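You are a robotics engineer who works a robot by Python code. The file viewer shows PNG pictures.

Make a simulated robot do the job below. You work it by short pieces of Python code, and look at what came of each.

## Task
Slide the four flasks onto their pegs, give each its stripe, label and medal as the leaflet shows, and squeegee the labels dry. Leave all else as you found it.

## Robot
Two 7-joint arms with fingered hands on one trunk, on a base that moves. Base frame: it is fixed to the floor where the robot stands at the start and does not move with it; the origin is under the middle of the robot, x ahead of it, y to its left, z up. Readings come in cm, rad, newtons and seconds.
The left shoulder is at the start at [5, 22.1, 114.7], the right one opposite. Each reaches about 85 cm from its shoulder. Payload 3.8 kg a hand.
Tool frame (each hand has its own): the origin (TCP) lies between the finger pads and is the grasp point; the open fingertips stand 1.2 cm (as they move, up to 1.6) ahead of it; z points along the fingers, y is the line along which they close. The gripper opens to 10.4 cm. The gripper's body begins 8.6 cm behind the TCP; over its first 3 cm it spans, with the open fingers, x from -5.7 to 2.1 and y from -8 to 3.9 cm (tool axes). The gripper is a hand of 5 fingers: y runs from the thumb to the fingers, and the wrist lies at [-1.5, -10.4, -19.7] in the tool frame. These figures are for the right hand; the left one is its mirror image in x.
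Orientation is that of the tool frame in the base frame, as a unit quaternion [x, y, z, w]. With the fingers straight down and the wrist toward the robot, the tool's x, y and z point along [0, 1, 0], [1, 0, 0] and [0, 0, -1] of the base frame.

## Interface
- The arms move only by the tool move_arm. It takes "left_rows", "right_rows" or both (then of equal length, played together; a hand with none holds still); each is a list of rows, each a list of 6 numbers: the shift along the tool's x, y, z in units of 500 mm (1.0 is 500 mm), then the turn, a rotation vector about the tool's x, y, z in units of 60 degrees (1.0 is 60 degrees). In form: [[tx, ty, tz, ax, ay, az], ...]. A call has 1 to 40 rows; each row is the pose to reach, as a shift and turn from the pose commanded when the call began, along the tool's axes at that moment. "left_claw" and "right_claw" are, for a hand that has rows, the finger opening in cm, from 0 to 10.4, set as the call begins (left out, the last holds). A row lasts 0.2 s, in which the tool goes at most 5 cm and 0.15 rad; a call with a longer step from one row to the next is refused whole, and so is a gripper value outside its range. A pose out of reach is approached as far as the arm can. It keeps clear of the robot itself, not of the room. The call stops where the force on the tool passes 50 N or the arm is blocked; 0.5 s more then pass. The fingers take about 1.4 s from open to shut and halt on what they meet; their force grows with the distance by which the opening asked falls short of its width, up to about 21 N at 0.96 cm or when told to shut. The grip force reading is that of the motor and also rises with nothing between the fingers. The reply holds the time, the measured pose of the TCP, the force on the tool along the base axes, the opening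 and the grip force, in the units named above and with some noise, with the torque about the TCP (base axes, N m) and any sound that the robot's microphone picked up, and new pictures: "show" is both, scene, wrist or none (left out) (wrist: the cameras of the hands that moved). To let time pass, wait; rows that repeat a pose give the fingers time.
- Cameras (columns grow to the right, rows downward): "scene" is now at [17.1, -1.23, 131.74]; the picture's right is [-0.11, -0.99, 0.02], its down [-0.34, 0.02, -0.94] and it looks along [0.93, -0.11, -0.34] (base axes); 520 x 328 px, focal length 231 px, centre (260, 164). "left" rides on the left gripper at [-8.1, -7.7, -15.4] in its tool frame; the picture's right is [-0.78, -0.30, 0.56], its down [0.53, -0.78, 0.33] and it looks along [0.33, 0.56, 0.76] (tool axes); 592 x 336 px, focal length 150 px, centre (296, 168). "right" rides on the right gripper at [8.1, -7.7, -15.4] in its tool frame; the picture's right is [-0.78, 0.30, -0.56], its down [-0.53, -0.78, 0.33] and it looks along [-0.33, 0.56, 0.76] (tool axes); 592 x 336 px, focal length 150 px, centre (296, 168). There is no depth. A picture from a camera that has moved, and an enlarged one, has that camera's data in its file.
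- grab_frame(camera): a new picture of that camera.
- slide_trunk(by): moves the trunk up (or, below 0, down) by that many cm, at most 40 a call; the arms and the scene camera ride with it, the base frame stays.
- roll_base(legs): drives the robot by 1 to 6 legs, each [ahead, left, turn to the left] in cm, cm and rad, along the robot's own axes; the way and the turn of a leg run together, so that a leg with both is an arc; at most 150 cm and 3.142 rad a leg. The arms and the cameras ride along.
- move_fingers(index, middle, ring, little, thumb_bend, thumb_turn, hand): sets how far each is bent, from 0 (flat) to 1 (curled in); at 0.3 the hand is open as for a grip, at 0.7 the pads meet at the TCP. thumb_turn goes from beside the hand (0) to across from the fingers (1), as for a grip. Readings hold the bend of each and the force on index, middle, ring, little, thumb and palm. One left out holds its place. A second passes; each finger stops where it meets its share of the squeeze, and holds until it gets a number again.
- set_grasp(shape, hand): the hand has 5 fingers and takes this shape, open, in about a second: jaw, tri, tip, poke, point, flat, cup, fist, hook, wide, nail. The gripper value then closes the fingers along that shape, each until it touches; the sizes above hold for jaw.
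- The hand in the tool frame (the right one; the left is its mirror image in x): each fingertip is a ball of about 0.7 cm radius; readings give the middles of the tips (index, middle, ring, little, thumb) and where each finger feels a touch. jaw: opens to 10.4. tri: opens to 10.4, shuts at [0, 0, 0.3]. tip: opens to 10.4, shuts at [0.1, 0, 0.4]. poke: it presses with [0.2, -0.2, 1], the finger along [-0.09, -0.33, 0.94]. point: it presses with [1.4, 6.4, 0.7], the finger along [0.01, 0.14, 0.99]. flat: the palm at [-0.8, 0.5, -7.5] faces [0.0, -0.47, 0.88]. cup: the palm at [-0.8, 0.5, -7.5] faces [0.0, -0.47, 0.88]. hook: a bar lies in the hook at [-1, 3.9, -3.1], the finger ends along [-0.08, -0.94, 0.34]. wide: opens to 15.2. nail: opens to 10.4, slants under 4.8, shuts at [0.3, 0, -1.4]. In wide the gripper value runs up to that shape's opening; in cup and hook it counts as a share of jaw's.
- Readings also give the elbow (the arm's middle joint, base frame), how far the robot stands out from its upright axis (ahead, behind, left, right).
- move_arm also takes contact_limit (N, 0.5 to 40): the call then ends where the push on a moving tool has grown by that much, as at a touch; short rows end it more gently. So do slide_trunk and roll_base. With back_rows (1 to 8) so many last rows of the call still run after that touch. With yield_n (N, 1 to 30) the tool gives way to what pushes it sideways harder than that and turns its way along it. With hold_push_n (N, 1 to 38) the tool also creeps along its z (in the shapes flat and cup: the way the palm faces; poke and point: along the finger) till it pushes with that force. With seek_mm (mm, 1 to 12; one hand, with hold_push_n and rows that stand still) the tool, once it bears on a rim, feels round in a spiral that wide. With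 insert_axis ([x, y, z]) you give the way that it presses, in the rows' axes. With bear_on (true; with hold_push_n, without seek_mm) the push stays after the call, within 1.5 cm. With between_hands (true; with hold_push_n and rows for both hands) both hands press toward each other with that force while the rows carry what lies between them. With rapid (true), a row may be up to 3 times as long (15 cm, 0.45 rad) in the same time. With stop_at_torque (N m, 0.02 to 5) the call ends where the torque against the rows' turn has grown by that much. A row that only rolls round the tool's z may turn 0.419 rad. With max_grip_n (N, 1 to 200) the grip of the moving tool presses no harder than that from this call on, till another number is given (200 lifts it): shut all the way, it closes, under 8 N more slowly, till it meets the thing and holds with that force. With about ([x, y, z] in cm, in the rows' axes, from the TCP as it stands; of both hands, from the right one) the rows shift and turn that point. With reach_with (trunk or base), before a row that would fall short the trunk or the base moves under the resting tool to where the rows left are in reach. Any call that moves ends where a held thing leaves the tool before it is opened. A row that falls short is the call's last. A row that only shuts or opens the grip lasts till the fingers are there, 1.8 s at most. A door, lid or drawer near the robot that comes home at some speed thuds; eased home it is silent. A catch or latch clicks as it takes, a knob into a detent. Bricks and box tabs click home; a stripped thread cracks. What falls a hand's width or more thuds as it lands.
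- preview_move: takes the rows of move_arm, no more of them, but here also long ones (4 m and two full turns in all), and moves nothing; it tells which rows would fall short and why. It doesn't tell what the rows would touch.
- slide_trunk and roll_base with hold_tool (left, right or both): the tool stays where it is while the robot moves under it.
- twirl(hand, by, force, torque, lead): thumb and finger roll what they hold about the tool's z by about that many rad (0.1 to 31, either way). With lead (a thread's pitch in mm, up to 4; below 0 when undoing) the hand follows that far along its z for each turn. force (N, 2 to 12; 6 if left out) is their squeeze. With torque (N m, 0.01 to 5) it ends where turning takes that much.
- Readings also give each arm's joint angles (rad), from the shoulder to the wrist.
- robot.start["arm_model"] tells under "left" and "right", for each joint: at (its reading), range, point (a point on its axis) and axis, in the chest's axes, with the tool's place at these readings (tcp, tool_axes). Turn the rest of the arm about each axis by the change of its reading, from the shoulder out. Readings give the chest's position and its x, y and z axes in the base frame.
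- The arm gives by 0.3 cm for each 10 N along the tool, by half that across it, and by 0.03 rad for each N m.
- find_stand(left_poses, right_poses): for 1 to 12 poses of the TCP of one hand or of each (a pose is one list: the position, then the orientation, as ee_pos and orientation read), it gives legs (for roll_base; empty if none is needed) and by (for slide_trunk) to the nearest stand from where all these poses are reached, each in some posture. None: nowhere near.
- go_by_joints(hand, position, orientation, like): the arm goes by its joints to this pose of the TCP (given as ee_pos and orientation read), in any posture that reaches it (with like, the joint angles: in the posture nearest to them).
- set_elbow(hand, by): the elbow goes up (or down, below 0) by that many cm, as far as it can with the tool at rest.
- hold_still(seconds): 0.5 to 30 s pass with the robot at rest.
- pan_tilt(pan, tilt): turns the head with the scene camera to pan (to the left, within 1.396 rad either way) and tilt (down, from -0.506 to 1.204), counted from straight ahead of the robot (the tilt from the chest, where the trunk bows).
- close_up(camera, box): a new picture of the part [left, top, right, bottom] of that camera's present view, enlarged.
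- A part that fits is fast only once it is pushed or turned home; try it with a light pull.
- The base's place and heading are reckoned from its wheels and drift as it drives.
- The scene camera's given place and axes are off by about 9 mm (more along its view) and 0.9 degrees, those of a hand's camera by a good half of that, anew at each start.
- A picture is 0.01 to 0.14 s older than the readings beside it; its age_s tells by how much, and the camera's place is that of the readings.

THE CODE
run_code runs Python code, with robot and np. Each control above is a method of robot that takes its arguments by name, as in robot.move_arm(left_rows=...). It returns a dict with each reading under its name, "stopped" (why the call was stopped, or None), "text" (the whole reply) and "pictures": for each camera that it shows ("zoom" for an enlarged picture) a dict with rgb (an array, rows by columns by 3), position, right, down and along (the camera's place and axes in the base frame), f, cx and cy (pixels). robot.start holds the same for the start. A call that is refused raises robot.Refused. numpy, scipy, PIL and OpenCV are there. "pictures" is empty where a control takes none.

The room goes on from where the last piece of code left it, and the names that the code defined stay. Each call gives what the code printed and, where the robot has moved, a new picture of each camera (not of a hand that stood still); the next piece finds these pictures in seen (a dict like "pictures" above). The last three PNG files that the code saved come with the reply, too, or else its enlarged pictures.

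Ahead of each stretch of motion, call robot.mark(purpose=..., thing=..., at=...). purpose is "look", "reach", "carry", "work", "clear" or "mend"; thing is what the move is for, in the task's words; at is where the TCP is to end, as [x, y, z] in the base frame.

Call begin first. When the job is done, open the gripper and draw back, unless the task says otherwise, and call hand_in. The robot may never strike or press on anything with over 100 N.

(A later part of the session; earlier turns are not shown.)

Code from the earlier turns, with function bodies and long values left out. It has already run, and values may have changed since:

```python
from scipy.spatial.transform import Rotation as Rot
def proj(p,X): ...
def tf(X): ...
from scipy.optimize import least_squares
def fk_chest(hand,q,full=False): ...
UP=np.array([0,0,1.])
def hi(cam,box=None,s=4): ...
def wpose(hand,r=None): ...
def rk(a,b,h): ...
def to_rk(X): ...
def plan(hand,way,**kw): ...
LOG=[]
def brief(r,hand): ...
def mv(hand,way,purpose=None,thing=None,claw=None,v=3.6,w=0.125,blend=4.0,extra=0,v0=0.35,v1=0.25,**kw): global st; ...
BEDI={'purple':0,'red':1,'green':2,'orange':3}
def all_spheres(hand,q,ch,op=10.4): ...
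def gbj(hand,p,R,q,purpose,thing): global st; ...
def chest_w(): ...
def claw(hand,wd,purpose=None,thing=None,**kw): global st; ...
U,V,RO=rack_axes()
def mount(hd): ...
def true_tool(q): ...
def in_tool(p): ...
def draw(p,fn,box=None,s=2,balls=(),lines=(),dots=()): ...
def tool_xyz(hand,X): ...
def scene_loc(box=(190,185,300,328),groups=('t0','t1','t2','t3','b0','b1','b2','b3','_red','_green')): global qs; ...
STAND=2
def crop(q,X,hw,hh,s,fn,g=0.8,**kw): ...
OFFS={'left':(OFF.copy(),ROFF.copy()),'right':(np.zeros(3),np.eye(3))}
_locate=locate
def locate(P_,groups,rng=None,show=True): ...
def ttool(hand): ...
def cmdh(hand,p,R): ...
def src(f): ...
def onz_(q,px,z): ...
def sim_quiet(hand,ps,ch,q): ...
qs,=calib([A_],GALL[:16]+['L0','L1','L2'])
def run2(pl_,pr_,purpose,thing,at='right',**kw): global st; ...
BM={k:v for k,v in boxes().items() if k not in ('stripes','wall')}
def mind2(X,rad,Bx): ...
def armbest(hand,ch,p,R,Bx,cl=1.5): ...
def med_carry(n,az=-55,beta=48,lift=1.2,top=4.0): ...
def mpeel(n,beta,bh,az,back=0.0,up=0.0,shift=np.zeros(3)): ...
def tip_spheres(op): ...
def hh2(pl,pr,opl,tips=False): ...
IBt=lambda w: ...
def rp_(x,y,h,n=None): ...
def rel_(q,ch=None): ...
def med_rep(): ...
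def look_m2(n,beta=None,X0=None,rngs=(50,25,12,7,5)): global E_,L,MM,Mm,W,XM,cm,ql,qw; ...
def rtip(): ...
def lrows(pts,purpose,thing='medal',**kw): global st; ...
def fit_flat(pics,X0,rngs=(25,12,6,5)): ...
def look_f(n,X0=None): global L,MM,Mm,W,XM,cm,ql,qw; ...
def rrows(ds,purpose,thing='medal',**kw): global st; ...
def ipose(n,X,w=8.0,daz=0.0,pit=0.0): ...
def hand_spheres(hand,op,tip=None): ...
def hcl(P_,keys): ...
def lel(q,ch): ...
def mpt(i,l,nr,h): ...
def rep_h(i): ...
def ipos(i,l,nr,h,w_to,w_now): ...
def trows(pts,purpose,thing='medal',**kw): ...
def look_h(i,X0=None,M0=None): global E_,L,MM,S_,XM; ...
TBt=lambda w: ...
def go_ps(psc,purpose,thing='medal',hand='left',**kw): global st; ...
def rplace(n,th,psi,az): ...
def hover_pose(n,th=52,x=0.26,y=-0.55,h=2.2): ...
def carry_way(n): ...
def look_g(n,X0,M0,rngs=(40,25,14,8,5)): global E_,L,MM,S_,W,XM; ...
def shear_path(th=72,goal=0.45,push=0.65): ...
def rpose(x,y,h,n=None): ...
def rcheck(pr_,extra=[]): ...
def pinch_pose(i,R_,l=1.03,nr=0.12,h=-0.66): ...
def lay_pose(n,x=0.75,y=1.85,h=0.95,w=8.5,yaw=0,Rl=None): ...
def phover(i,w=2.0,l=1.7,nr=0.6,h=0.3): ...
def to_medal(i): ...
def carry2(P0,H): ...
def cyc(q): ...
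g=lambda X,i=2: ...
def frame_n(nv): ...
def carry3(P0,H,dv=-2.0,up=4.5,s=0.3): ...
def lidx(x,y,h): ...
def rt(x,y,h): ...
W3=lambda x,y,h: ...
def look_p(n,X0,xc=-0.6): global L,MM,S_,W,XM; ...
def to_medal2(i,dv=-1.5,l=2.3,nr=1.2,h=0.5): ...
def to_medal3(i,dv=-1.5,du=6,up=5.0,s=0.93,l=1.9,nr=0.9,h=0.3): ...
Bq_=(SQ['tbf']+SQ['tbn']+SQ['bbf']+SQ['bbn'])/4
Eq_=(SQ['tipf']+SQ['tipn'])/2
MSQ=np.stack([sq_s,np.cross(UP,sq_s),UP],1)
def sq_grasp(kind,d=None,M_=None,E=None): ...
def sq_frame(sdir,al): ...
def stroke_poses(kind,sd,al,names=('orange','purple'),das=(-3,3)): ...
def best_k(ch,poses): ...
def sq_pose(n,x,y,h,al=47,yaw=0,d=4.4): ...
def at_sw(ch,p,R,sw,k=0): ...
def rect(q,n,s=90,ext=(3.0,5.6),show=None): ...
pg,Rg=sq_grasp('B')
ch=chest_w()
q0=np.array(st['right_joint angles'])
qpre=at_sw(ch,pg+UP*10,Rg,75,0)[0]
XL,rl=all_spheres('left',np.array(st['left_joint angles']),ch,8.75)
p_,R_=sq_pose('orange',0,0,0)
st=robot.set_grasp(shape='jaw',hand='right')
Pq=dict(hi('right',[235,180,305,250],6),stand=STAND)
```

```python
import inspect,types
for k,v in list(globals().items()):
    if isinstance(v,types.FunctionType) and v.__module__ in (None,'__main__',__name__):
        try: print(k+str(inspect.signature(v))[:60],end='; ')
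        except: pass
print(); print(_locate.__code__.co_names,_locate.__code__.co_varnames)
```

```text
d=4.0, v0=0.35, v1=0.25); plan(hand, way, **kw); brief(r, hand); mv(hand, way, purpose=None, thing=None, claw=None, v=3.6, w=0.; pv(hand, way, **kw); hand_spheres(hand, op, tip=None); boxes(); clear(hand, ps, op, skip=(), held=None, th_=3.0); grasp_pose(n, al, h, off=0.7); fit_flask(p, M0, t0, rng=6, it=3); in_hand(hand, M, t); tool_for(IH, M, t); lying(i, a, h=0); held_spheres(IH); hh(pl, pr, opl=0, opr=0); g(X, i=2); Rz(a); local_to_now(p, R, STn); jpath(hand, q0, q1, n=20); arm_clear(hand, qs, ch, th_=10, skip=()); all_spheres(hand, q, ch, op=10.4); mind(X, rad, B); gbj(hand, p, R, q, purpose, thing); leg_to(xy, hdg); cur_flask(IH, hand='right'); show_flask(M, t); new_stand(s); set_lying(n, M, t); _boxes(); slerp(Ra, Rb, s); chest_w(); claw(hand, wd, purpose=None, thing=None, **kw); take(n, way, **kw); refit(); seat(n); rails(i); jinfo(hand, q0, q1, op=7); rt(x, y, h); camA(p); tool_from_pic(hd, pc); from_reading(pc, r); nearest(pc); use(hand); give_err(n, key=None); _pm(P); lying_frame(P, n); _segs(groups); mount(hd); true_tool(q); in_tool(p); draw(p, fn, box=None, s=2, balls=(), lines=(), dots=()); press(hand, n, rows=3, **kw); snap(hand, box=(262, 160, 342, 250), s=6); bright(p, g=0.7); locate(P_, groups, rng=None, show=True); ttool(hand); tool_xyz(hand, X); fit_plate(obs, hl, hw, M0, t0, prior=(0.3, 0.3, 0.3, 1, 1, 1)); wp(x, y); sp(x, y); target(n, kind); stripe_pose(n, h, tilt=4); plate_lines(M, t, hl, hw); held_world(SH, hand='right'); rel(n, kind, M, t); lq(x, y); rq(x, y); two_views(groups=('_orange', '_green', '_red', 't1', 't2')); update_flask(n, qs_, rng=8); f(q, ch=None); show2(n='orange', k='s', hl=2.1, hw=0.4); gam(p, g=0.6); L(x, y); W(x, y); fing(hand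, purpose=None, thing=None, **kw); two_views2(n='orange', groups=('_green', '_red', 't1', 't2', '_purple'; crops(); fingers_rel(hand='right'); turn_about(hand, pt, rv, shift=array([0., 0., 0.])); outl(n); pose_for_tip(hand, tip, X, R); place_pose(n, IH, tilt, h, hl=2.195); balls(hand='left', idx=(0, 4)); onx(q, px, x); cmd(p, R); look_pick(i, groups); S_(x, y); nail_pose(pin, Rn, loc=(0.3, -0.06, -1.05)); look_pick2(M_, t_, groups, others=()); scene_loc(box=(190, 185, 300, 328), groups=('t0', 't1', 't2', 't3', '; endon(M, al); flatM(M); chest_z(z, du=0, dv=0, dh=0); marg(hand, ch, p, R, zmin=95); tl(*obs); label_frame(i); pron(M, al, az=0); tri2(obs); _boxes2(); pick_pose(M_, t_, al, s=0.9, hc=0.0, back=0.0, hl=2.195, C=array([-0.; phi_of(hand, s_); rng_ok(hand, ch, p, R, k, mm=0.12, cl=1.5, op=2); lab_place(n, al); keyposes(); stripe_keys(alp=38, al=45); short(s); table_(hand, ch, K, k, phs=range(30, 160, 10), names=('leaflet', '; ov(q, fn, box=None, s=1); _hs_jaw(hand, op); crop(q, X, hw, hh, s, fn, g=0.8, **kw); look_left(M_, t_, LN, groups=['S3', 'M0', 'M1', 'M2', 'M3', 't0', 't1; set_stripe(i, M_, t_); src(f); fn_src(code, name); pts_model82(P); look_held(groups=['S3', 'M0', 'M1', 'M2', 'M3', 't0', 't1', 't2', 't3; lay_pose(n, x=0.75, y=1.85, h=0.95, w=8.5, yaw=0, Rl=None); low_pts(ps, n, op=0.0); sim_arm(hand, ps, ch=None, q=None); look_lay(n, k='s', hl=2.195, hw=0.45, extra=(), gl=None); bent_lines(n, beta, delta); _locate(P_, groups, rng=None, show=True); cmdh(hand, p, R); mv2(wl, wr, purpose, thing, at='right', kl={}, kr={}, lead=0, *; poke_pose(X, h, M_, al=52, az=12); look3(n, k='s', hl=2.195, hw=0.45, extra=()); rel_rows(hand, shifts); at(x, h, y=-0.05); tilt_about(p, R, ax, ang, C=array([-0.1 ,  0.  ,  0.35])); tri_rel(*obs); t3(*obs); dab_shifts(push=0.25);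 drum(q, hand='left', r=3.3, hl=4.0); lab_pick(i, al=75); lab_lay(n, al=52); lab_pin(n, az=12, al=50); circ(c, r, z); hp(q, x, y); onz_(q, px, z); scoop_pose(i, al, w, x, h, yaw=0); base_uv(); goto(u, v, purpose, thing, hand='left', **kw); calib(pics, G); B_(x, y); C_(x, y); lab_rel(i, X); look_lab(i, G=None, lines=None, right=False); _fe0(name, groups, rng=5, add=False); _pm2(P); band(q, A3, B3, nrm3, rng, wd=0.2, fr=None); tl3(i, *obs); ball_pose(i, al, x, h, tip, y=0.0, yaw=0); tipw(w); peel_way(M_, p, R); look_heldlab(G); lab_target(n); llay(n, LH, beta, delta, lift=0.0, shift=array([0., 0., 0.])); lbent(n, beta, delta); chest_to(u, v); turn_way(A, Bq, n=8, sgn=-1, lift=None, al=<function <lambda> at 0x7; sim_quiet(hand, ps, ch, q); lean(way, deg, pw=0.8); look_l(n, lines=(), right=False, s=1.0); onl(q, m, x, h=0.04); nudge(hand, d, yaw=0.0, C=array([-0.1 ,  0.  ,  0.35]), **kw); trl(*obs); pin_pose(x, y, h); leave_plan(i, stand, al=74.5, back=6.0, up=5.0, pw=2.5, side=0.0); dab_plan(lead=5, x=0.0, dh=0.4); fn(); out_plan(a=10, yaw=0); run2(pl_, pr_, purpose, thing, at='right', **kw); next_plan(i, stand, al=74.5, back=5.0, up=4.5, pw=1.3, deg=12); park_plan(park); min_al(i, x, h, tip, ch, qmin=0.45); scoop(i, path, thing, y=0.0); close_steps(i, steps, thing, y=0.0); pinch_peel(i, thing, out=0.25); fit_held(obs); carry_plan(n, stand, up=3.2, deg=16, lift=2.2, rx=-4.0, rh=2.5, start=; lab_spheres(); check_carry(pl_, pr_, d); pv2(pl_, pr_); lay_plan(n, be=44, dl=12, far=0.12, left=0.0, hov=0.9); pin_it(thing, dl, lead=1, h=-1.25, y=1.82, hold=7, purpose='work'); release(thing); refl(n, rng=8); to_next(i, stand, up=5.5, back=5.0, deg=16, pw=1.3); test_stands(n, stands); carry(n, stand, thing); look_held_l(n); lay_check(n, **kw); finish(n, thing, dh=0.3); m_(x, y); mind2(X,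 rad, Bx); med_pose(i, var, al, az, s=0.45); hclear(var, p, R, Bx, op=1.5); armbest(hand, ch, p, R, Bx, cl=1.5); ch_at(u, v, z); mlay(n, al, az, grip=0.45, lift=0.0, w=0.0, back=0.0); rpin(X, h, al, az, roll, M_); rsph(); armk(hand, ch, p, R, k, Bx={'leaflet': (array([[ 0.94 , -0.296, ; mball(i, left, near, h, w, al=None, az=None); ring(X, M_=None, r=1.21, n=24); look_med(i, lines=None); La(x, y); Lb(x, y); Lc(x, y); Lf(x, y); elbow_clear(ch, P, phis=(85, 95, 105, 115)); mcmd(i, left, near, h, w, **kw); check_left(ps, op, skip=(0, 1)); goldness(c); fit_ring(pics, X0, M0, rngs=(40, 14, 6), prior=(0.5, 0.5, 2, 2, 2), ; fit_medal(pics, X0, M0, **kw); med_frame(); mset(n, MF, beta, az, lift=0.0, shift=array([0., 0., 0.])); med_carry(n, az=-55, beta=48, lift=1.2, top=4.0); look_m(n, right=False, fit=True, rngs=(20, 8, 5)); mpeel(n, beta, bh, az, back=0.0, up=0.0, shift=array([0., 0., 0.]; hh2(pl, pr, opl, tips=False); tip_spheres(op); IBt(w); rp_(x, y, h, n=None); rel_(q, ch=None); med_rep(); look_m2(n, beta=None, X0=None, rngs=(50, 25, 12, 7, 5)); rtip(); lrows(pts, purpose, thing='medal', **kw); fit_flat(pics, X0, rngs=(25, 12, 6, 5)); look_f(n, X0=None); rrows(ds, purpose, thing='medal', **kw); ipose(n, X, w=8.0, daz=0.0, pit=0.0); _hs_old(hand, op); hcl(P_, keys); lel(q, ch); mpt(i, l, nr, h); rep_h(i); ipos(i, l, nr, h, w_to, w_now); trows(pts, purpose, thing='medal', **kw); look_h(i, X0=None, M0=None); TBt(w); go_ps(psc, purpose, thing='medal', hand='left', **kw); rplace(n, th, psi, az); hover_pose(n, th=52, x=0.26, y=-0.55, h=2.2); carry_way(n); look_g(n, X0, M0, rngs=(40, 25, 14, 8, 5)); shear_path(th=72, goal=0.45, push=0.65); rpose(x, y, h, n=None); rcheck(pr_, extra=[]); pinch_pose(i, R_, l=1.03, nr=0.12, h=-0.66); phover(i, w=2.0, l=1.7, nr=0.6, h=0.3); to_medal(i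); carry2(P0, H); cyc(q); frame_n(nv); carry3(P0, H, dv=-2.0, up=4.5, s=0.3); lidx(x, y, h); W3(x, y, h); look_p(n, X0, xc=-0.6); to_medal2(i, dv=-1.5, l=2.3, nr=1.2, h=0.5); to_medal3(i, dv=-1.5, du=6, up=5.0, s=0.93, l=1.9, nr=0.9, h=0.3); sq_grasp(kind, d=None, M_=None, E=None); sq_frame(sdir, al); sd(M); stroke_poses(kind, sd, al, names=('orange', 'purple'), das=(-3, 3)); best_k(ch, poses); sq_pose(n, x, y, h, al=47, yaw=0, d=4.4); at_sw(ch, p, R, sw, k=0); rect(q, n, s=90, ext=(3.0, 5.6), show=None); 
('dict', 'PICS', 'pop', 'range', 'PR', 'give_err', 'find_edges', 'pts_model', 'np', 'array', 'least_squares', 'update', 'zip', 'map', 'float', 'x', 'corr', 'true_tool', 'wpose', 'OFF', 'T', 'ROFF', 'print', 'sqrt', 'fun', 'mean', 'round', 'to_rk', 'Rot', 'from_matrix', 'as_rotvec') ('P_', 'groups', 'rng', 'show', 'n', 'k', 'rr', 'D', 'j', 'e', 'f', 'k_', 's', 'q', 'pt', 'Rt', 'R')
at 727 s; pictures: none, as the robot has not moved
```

```python
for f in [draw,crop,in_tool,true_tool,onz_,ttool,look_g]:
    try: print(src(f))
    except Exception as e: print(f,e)
G=['_'+m for m in BEDI]+['t0','t1','t2','t3']
Pq=dict(hi('right',[0,0,340,336],3),stand=STAND); Pq['rd']=st
qr=locate(Pq,['_orange','t0','t1','t2','t3','b3'],rng=10)
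```

```text
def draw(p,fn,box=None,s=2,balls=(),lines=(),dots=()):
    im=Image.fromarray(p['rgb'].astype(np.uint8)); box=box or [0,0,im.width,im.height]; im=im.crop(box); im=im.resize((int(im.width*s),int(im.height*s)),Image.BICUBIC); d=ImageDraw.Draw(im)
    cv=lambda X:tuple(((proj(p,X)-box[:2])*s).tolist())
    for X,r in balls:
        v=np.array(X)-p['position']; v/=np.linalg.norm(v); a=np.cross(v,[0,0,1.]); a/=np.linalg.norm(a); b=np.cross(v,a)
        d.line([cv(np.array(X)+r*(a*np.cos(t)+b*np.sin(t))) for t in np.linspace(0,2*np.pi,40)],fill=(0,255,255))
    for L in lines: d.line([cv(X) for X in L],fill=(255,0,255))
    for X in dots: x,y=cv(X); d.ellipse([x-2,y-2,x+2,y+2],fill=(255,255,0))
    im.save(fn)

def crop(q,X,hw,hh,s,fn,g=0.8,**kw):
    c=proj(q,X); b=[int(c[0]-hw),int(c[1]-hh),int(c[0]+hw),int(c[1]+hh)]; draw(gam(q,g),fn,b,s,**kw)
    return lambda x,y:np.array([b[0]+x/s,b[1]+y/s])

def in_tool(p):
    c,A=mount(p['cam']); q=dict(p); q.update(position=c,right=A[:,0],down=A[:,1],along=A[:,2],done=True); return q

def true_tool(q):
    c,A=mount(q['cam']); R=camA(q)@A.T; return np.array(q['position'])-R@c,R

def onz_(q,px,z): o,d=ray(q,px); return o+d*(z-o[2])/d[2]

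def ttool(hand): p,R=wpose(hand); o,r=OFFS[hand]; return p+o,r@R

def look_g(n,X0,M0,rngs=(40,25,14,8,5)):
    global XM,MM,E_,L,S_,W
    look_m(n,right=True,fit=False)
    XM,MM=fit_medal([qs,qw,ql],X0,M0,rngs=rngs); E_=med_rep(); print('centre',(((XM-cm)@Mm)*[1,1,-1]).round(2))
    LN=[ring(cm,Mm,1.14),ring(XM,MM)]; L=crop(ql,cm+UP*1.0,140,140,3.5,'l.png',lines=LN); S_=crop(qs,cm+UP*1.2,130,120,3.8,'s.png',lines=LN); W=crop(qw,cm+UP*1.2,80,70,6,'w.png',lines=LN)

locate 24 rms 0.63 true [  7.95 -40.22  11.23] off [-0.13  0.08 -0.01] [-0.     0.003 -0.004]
at 731 s; pictures: 10270_zoom.png, 10271_zoom.png, 10272_zoom.png
```

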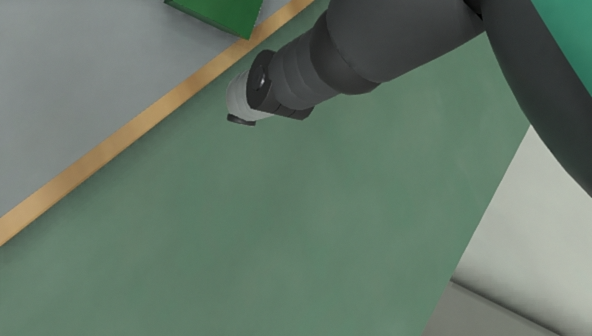

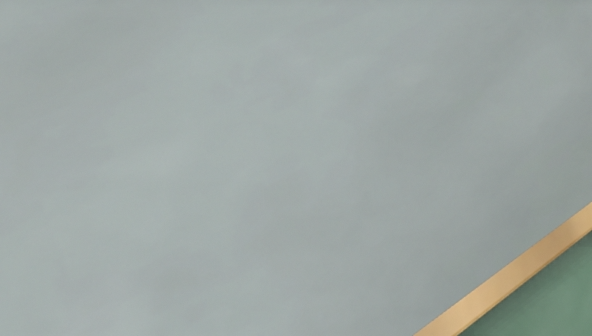

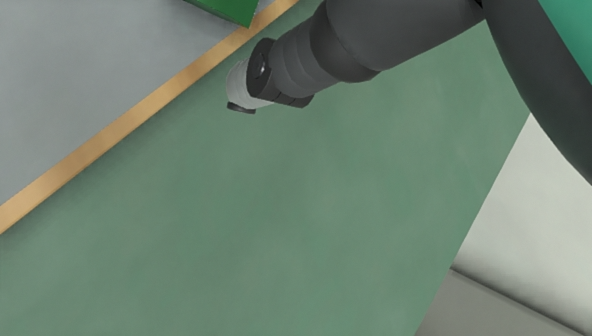

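```python
def sq_lines(M_,E):
    P=lambda s,l,n_:E+M_@[s,l,n_]
    side=[(0,0),(-1.5,0.75),(-5.5,0.75),(-5.5,-0.75),(-1.5,-0.75),(0,0)]
    return [[P(s,l,n_) for s,n_ in side] for l in (-2.5,2.5)]+[[P(s,-2.5,n_),P(s,2.5,n_)] for s,n_ in side[:-1]]
Wq=crop(qr,(Eq_+Bq_)/2,80,75,6,'w.png',lines=sq_lines(MSQ,Eq_))
```

```text
at 731 s; pictures: w.png
```

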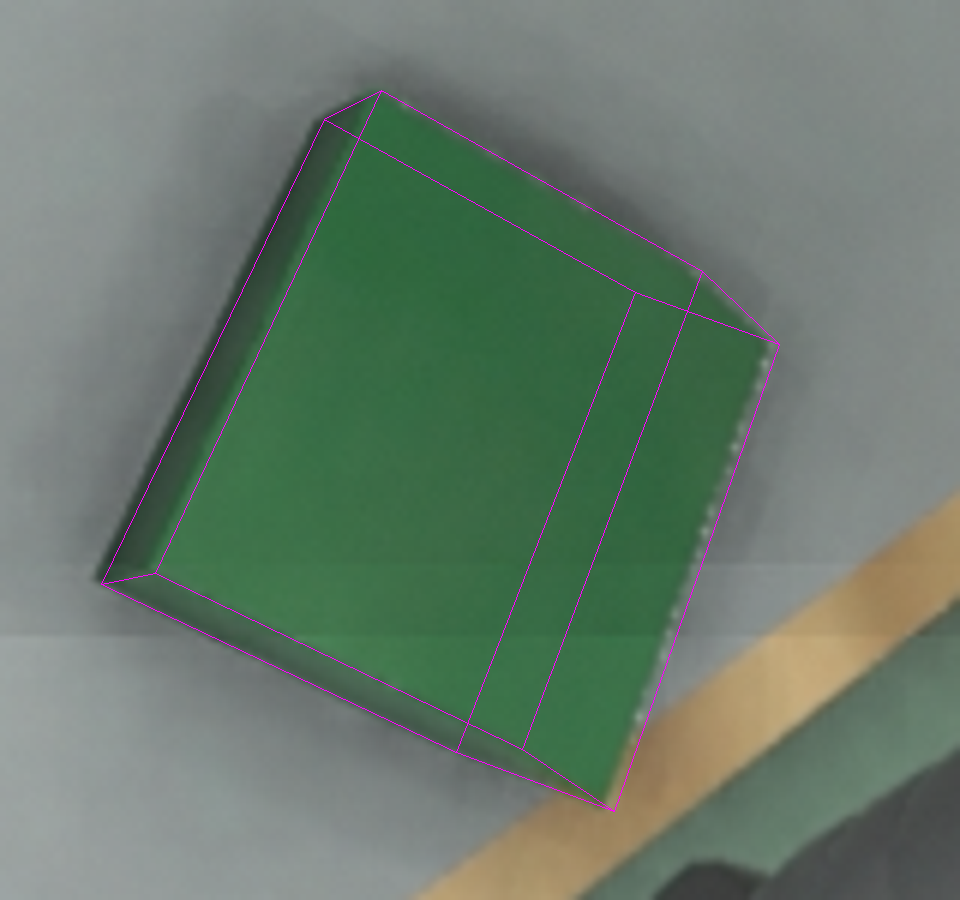

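```python
seen_=set()
for r in LOG:
    for hd in ('left','right'):
        if r.get(hd+'_shape')=='jaw':
            w=round(r[hd+'_grip_width']*2)/2
            if (w,hd) not in seen_: seen_.add((w,hd)); print(hd,r[hd+'_grip_width'],r[hd+'_fingertips'],r[hd+'_finger forces'])
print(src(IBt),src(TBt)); print([(w,np.round(IBt(w),2),np.round(TBt(w),2)) for w in (3,4,5,6,7)])
```

```text
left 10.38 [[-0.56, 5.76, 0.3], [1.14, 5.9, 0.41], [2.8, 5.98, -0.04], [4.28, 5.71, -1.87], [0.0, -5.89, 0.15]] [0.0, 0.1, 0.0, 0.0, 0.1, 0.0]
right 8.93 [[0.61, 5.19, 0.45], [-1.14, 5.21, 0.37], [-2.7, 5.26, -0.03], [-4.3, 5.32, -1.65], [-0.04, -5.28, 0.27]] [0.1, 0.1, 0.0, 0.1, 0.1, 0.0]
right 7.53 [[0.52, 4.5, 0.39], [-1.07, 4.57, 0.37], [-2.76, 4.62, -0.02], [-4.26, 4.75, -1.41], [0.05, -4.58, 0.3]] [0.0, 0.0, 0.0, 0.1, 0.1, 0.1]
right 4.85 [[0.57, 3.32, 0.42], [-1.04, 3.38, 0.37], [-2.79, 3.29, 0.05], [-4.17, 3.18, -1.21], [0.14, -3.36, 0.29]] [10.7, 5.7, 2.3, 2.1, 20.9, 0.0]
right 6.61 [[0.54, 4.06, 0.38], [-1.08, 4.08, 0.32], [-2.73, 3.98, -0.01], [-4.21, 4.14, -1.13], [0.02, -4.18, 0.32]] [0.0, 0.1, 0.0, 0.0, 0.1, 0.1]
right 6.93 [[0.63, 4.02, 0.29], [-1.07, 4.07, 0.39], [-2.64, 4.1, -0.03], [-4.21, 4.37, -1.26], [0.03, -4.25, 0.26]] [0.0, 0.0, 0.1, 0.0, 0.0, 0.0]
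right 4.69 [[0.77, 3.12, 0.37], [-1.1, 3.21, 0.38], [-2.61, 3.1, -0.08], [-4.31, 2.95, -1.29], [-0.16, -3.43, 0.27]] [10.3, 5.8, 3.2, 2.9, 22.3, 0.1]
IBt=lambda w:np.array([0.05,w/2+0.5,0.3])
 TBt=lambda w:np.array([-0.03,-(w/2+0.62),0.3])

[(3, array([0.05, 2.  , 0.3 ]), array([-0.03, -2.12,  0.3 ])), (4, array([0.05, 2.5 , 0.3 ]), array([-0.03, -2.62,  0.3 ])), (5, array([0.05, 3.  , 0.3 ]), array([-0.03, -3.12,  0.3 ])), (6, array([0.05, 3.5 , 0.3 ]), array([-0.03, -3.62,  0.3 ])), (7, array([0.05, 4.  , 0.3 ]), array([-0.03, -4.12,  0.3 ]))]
at 731 s; pictures: none, as the robot has not moved
```

```python
ch=chest_w(); pl0,Rl0=wpose('left'); ql0=np.array(st['left_joint angles'])
XR=[]
for n in ('purple','red'):
    for x in (-2.5,3.0):
        for h in (0,5):
            p_,R_=sq_pose(n,x,0,h); b_=armbest('right',ch,p_,R_,BM); X,r_=all_spheres('right',at_sw(ch,p_,R_,90)[0],ch,5.0); XR.append(np.c_[X,r_])
XR=np.vstack(XR)
print('left now', np.array([[Rl0[:,i]@U,Rl0[:,i]@V,Rl0[2,i]] for i in range(3)]).round(2), lel(ql0,ch), tf(ch[0]))
for tgt in [(-24,24,20),(-28,28,20),(-30,30,18),(-32,32,16),(-28,32,22),(-34,28,16),(-30,36,20)]:
    ps,rows=plan('left',[(rk(*tgt),Rl0)],v=3.0)
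    Q,m,E=sim_quiet('left',ps,ch,ql0); X,r_=all_spheres('left',Q[-1],ch,8.75)
    d=(np.linalg.norm(X[:,None]-XR[None,:,:3],axis=2)-r_[:,None]-XR[None,:,3]).min()
    a=min(mind2(*all_spheres('left',q,ch,8.75),BM) for q in Q)
    print(tgt,len(ps),'to right',round(d,1),'room',a,'m',m.min().round(2),round(E,2),Q[-1].round(2),lel(Q[-1],ch))
```

```text
left now [[-0.46  0.81 -0.36]
 [ 0.88  0.35 -0.33]
 [-0.15 -0.47 -0.87]] [ 24.2  18.1 113.1] [ 13.659 -32.643 113.141]
(-24, 24, 20) 7 to right 8.2 room (3.7, 'leaflet', 13) m 0.36 0.0 [ 1.58  2.04 -0.97  2.11 -1.16  1.49 -2.41] [  6.9  16.7 115.8]
(-28, 28, 20) 9 to right 12.8 room (2.7, 'leaflet', 2) m 0.36 0.0 [ 1.64  2.17 -1.03  2.07 -1.11  1.53 -2.58] [  3.2  15.  115.3]
(-30, 30, 18) 10 to right 14.4 room (2.0, 'leaflet', 2) m 0.31 0.0 [ 1.66  2.25 -1.11  2.07 -1.11  1.49 -2.69] [  1.2  13.7 115.1]
(-32, 32, 16) 11 to right 16.5 room (1.3, 'leaflet', 2) m 0.21 0.0 [ 1.67  2.33 -1.19  2.05 -1.11  1.47 -2.79] [ -0.5  12.6 114.8]
(-28, 32, 22) 10 to right 16.6 room (0.9, 'leaflet', 2) m 0.34 0.0 [ 1.63  2.11 -0.98  1.9  -1.12  1.61 -2.67] [  4.7  15.8 115.5]
(-34, 28, 16) 11 to right 15.3 room (4.0, 'leaflet', 2) m 0.14 0.0 [ 1.72  2.43 -1.18  2.21 -1.09  1.48 -2.72] [ -2.8  10.6 113.8]
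(-30, 36, 20) 11 to right 19.6 room (0.1, 'leaflet', 1) m 0.18 0.0 [ 1.63  2.17 -1.07  1.82 -1.12  1.59 -2.82] [  3.4  15.1 115.4]
at 731 s; pictures: none, as the robot has not moved
```

```python
pl_,_=plan('left',[(rk(-26,22,20),Rl0)],v=2.2)
Q,m,E=sim_quiet('left',pl_,ch,ql0); X,r_=all_spheres('left',Q[-1],ch,8.75)
print((np.linalg.norm(X[:,None]-XR[None,:,:3],axis=2)-r_[:,None]-XR[None,:,3]).min().round(1),min(mind2(*all_spheres('left',q,ch,8.75),BM) for q in Q),m.min())
pr_,_=plan('right',[cmdh('right',pg+UP*0.12,Rg)],v=1.6,v1=0.15); print(len(pl_),len(pr_))
run2(pl_,pr_,'reach','squeegee',right_claw=6.8)
print(st['right_fingertips'])
```

```text
8.0 (5.8, 'leaflet', 13) 0.3059578830536953
10 9
t=733.7 stop=None left rk=[-25.98  21.94  19.97] F=[-0.4, -0.6, 0.4] T=[0.01, 0.0, 0.0] w=8.75 gf=0.0 ff=[0.0, 0.0, 0.1, 0.0, 0.0, 0.0] el=[  5.  16. 117.] q=[1.56, 2.121, -0.932, 2.215, -1.103, 1.447, -2.381]
   | left joints allow a turn about the tool's z of: [0.524, -2.443]
   | right joints allow a turn about the tool's z of: [2.618, -0.873]
t=733.7 stop=None right rk=[  7.96 -40.1    1.32] F=[0.2, -0.6, 0.1] T=[-0.02, 0.01, -0.03] w=6.78 gf=0.1 ff=[0.0, 0.0, 0.0, 0.0, 0.0, 0.0] el=[ 39. -75. 108.] q=[1.426, 0.871, -1.216, 1.367, 1.477, -1.005, -0.204]
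   | left joints allow a turn about the tool's z of: [0.524, -2.443]
   | right joints allow a turn about the tool's z of: [2.618, -0.873]
[[0.58, 4.07, 0.37], [-1.12, 4.09, 0.45], [-2.79, 4.24, -0.01], [-4.29, 4.39, -1.26], [-0.09, -4.25, 0.35]]
at 734 s; pictures: scene, right, left
```

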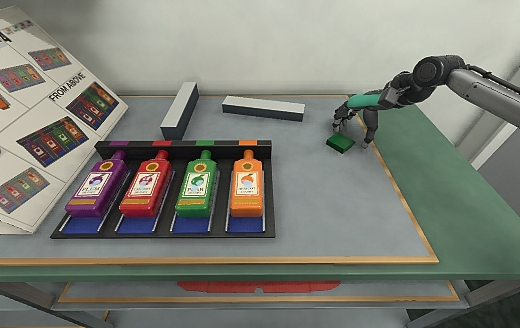

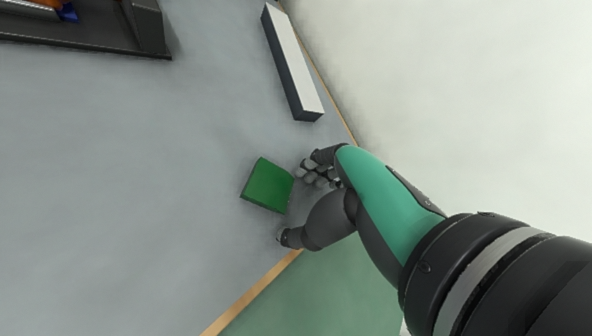

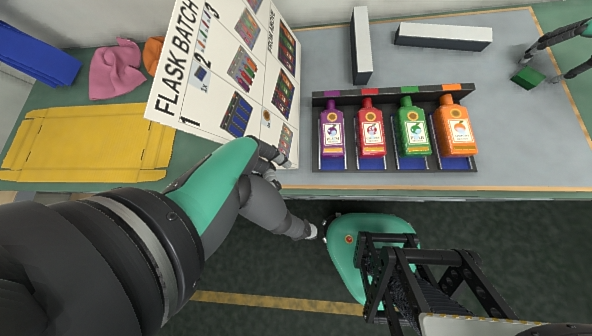

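```python
Pq=dict(hi('right',[0,0,340,336],3),stand=STAND); Pq['rd']=st
qr=locate(Pq,['t0','t1','t2','t3','b3','b0','b1','b2'],rng=10)
Wq=crop(qr,(Eq_+Bq_)/2-MSQ[:,0]*2.5,170,150,3,'w.png',lines=sq_lines(MSQ,Eq_))
scene_loc((40,85,440,270))
S_=crop(qs,(Eq_+Bq_)/2-MSQ[:,0]*2.5,220,180,2.3,'s.png',lines=sq_lines(MSQ,Eq_))
print(st['text'])
```

```text
Traceback (most recent call last):
  File "code530", line 2, in <module>
    qr=locate(Pq,['t0','t1','t2','t3','b3','b0','b1','b2'],rng=10)
  File "code185", line 7, in locate
    q=_locate(P_,groups,rng,show)
  File "code5", line 10, in proj
    d=np.array(X,float)-np.array(p['position'])
      ~~~~~~~~~~~~~~~~~^~~~~~~~~~~~~~~~~~~~~~~~
ValueError: operands could not be broadcast together with shapes (0,) (3,)
at 734 s; pictures: 10280_zoom.png, 10281_zoom.png, 10282_zoom.png
```

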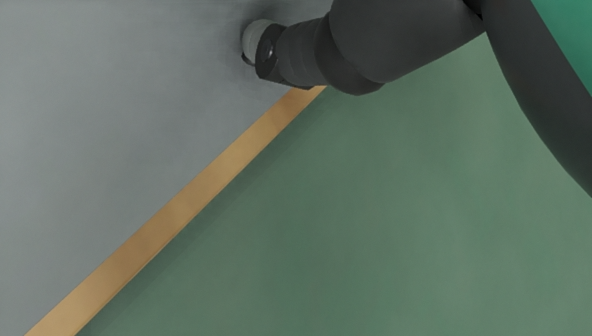

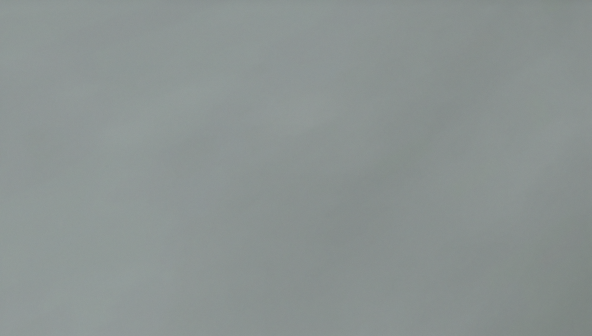

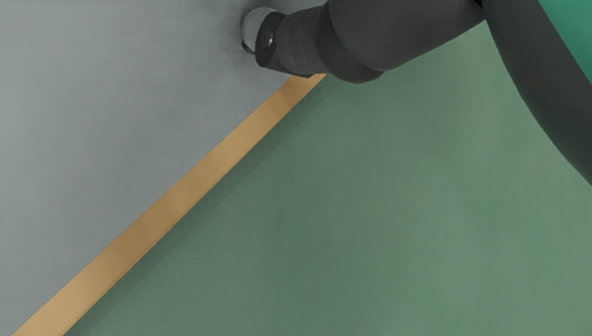

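```python
def wcam(P_,hand='right'):
    "picture with camera placed from true tool pose"
    p,R=ttool(hand); c,A=mount(hand); q=dict(P_); A=R@A; q.update(position=p+R@c,right=A[:,0],down=A[:,1],along=A[:,2],done=True); return q
qr=wcam(Pq)
Wq=crop(qr,(Eq_+Bq_)/2-MSQ[:,0]*2.5,170,150,3,'w.png',lines=sq_lines(MSQ,Eq_))
scene_loc((40,85,440,270))
S_=crop(qs,(Eq_+Bq_)/2-MSQ[:,0]*2.5,220,180,2.3,'s.png',lines=sq_lines(MSQ,Eq_))
print(st['text'])
```

```text
clock: 733.7
left_ee_pos: [38.31, 20.08, 108.05]
left_orientation: [0.372, 0.893, -0.229, 0.105]
left_wrist_force: [-0.4, -0.6, 0.4]
left_wrist_torque: [0.01, 0.0, 0.0]
left_grip_width: 8.75
left_gripper_force: 0.0
left_shape: tip
left_bend: [0.37, 0.93, 0.95, 0.96, 0.36, 0.98]
left_finger forces: [0.0, 0.0, 0.1, 0.0, 0.0, 0.0]
left_fingertips: [[0.1, 4.93, 0.44], [0.93, -0.33, -4.72], [2.52, -0.75, -5.48], [3.62, -0.85, -6.15], [0.04, -5.12, 0.24]]
left_joint angles: [1.56, 2.121, -0.932, 2.215, -1.103, 1.447, -2.381]
left_elbow: [-0.53, 16.68, 116.91]
right_ee_pos: [90.74, -27.35, 89.3]
right_orientation: [0.299, 0.954, 0.0, 0.001]
right_wrist_force: [0.2, -0.6, 0.1]
right_wrist_torque: [-0.02, 0.01, -0.03]
right_grip_width: 6.78
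right_gripper_force: 0.1
right_shape: jaw
right_bend: [0.44, 0.44, 0.44, 0.43, 0.44, 0.99]
right_finger forces: [0.0, 0.0, 0.0, 0.0, 0.0, 0.0]
right_fingertips: [[0.58, 4.07, 0.37], [-1.12, 4.09, 0.45], [-2.79, 4.24, -0.01], [-4.29, 4.39, -1.26], [-0.09, -4.25, 0.35]]
right_joint angles: [1.426, 0.871, -1.216, 1.367, 1.477, -1.005, -0.204]
right_elbow: [61.01, -57.85, 107.52]
left joints allow a turn about the tool's z of: [0.524, -2.443]
right joints allow a turn about the tool's z of: [2.618, -0.873]
trunk travel left (down, up): [-20.6, 25.0]
robot x, y, heading: [22.77, -26.59, 0.336]
stands out: [71.7, 37.2, 54.9, 49.8]
chest position: [23.99, -25.91, 113.16]
chest axes: [[0.9304, 0.3279, -0.1637], [-0.3323, 0.9432, 0.0], [0.1544, 0.0545, 0.9865]]
head pan, tilt: [-0.019, 0.618]
at 734 s; pictures: w.png, s.png
```

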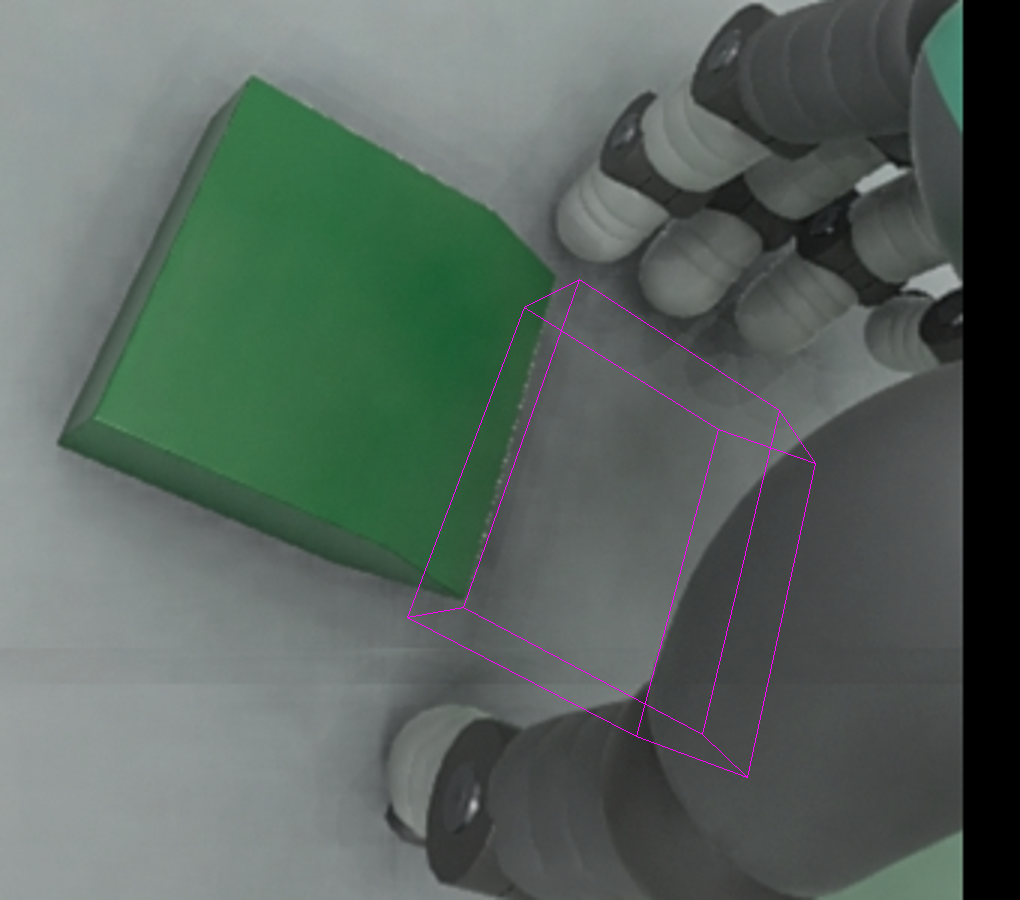

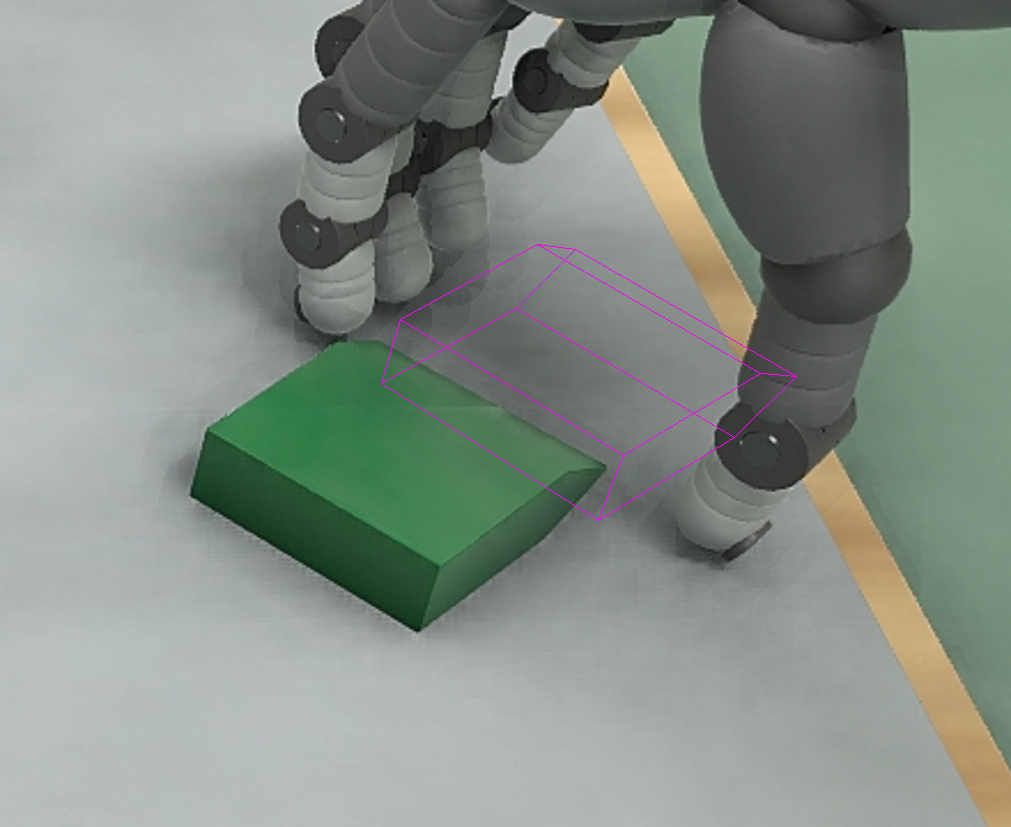

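```python
SQL={'tbf':(-5.5,2.5,.75),'tbn':(-5.5,-2.5,.75),'bbf':(-5.5,2.5,-.75),'bbn':(-5.5,-2.5,-.75),'tipf':(0,2.5,0),'tipn':(0,-2.5,0),'wf':(-1.5,2.5,.75),'wn':(-1.5,-2.5,.75)}
ow={'tbf':(252,76),'wf':(493,211),'tipf':(556,274),'tipn':(466,601),'tbn':(97,418),'bbn':(58,443)}
os_={'tbf':(207,430),'tbn':(440,567),'bbn':(419,631),'bbf':(190,495),'tipn':(606,467),'wn':(570,472),'tipf':(379,341)}
def fit_sq(obs,M0,E0,free=(0,1,5)):
    def pose_(x):
        y=np.zeros(6); y[list(free)]=x; return M0@Rot.from_rotvec(y[3:]).as_matrix(),E0+M0@y[:3]
    def f(x):
        M_,E=pose_(x); return np.concatenate([proj(q,E+M_@SQL[k])-px for q,k,px in obs])
    s=least_squares(f,np.zeros(len(free))); print('fit',s.x.round(3),'rms',np.sqrt((s.fun**2).mean()).round(2)); return pose_(s.x)
o1=[(qr,k,Wq(*v)) for k,v in ow.items()]; o2=[(qs,k,S_(*v)) for k,v in os_.items()]
M1,E1=fit_sq(o1,MSQ,Eq_); M2,E2=fit_sq(o2,MSQ,Eq_); fit_sq(o1,MSQ,Eq_,(0,1,2,5)); fit_sq(o1+o2,MSQ,Eq_,(0,1,2,5))
for k in SQL: print(k,np.round(tool_xyz('right',E1+M1@SQL[k]),2))
```

```text
fit [-5.338  0.351  0.082] rms 0.91
fit [-5.249  0.383  0.078] rms 0.74
fit [-5.311  0.396 -0.115  0.082] rms 0.8
fit [-5.34   0.335  0.054  0.08 ] rms 0.97
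tbf [ 6.37  2.43 -0.23]
tbn [ 5.94 -2.56 -0.22]
bbf [6.37 2.43 1.27]
bbn [ 5.94 -2.55  1.28]
tipf [0.89 2.9  0.53]
tipn [ 0.46 -2.08  0.54]
wf [ 2.39  2.77 -0.22]
wn [ 1.95 -2.21 -0.22]
at 734 s; pictures: none, as the robot has not moved
```

```python
MSQ2,Eq2=M1,(E1+E2)/2
pg2,Rg2=sq_grasp('B',M_=MSQ2,E=Eq2)
p0,R0=ttool('right')
way=[cmdh('right',pg2+MSQ2[:,0]*3.6+UP*0.5,Rg2),cmdh('right',pg2+UP*0.05,Rg2)]
ps,rows=plan('right',way,v=1.3,blend=1.5,v1=0.2)
for p_,R_ in ps:
    T_=(p_+OFFS['right'][0]+np.array(st['right_fingertips'])@(OFFS['right'][1]@R_).T-Eq2)@MSQ2; print(T_[[0,1,2,4]].round(2).tolist())
mv('right',way,'mend','squeegee',v=1.3,blend=1.5,v1=0.2)
Pq=dict(hi('right',[215,130,340,260],4),stand=STAND); qr=wcam(Pq)
Wq=crop(qr,Eq2-MSQ2[:,0]*2.5,230,230,2,'w.png',lines=sq_lines(MSQ2,Eq2))
```

```text
[[-0.25, 3.78, 0.3], [1.45, 3.71, 0.22], [3.12, 3.77, 0.68], [-0.05, -4.56, 0.33]]
[[-1.2, 3.98, 0.45], [0.5, 3.97, 0.37], [2.18, 4.09, 0.83], [-0.67, -4.35, 0.47]]
[[-2.34, 4.07, 0.42], [-0.64, 4.09, 0.34], [1.03, 4.23, 0.8], [-1.68, -4.25, 0.44]]
[[-3.33, 4.07, 0.31], [-1.63, 4.09, 0.23], [0.04, 4.24, 0.69], [-2.66, -4.25, 0.33]]
[[-4.1, 4.07, 0.21], [-2.4, 4.09, 0.13], [-0.73, 4.24, 0.59], [-3.43, -4.25, 0.23]]
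[[-4.64, 4.07, 0.14], [-2.94, 4.09, 0.06], [-1.27, 4.24, 0.52], [-3.97, -4.25, 0.16]]
[[-4.98, 4.07, 0.1], [-3.28, 4.09, 0.02], [-1.61, 4.24, 0.48], [-4.31, -4.25, 0.12]]
t=735.4 stop=None right rk=[  5.15 -36.1    1.13] F=[0.1, -0.1, 0.1] T=[-0.02, -0.01, 0.01] w=6.78 gf=0.0 ff=[0.0, 0.0, 0.1, 0.0, 0.0, 0.1] el=[ 38. -75. 107.] q=[1.4, 0.894, -1.211, 1.515, 1.463, -1.004, -0.164]
   | right joints allow a turn about the tool's z of: [2.967, -1.222]
   rows 7 err [ 0.08 -0.09 -0.13] [0.009 0.003 0.005]
at 735 s; pictures: scene, right, w.png
```

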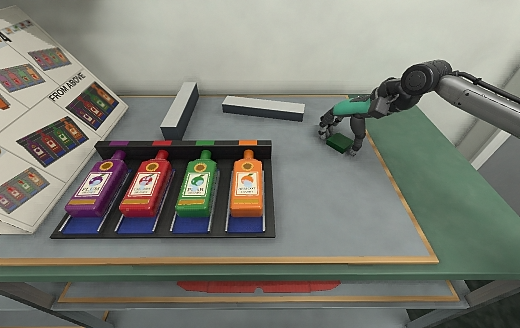

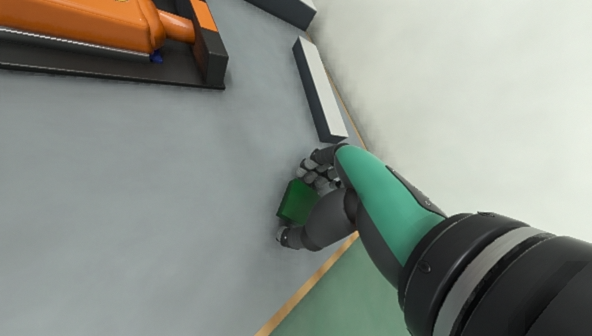

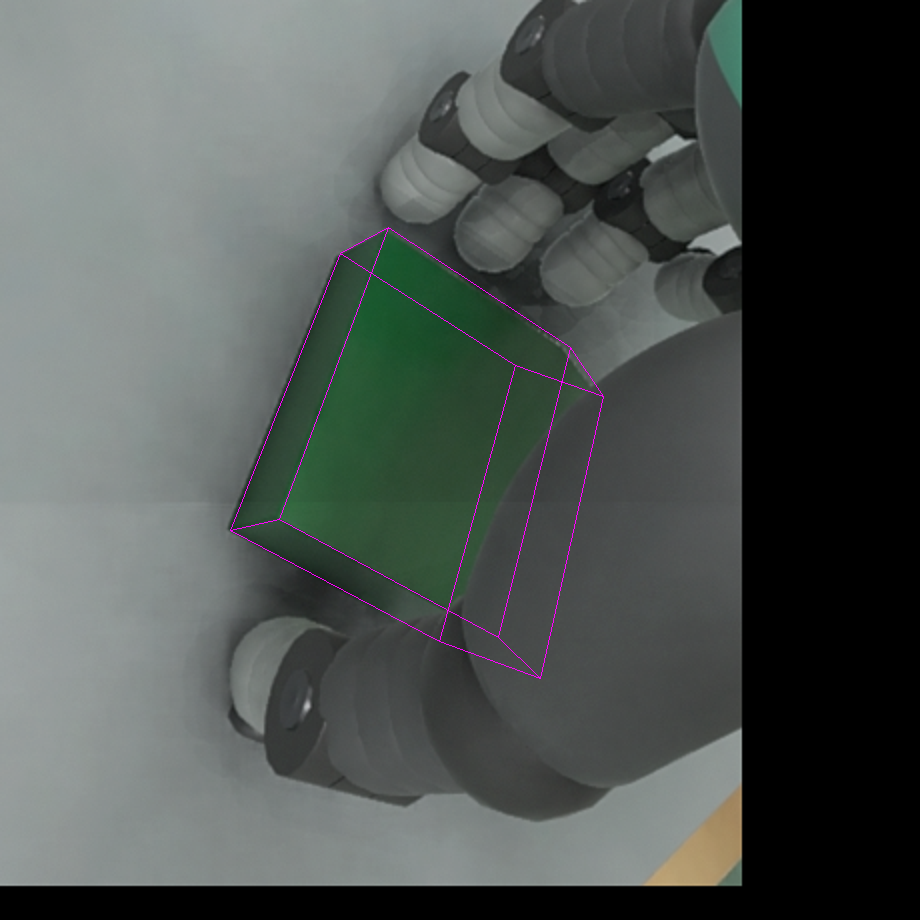

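```python
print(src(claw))
robot.mark(purpose='reach',thing='squeegee',at=st['right_ee_pos'])
st=robot.move_arm(right_rows=[[0,0,0,0,0,0]],right_claw=0.0,max_grip_n=200); LOG.append(st); brief(st,'right'); print(st['right_fingertips'])
Pq=dict(hi('right',[215,130,340,260],4),stand=STAND); qr=wcam(Pq)
Wq=crop(qr,Eq2-MSQ2[:,0]*2.5,200,200,2.4,'w.png',lines=sq_lines(MSQ2,Eq2))
scene_loc((40,85,440,270))
S_=crop(qs,Eq2-MSQ2[:,0]*2.5,160,140,3,'s.png',lines=sq_lines(MSQ2,Eq2))
```

```text
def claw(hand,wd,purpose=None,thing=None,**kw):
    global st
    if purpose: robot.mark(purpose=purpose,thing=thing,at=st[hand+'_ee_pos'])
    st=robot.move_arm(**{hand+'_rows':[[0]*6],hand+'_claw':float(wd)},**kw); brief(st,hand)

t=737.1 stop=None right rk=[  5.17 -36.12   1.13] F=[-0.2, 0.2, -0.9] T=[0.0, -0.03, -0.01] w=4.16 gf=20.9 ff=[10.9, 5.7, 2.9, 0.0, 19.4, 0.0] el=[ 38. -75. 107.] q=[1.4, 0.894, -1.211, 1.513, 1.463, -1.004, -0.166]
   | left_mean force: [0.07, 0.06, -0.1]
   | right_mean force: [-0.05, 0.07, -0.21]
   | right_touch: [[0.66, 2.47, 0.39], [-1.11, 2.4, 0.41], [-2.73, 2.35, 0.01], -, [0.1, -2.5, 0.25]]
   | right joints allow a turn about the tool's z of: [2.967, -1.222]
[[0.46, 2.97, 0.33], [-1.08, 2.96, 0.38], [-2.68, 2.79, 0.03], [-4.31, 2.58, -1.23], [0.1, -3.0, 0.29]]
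at 737 s; pictures: scene, right, w.png, s.png
```

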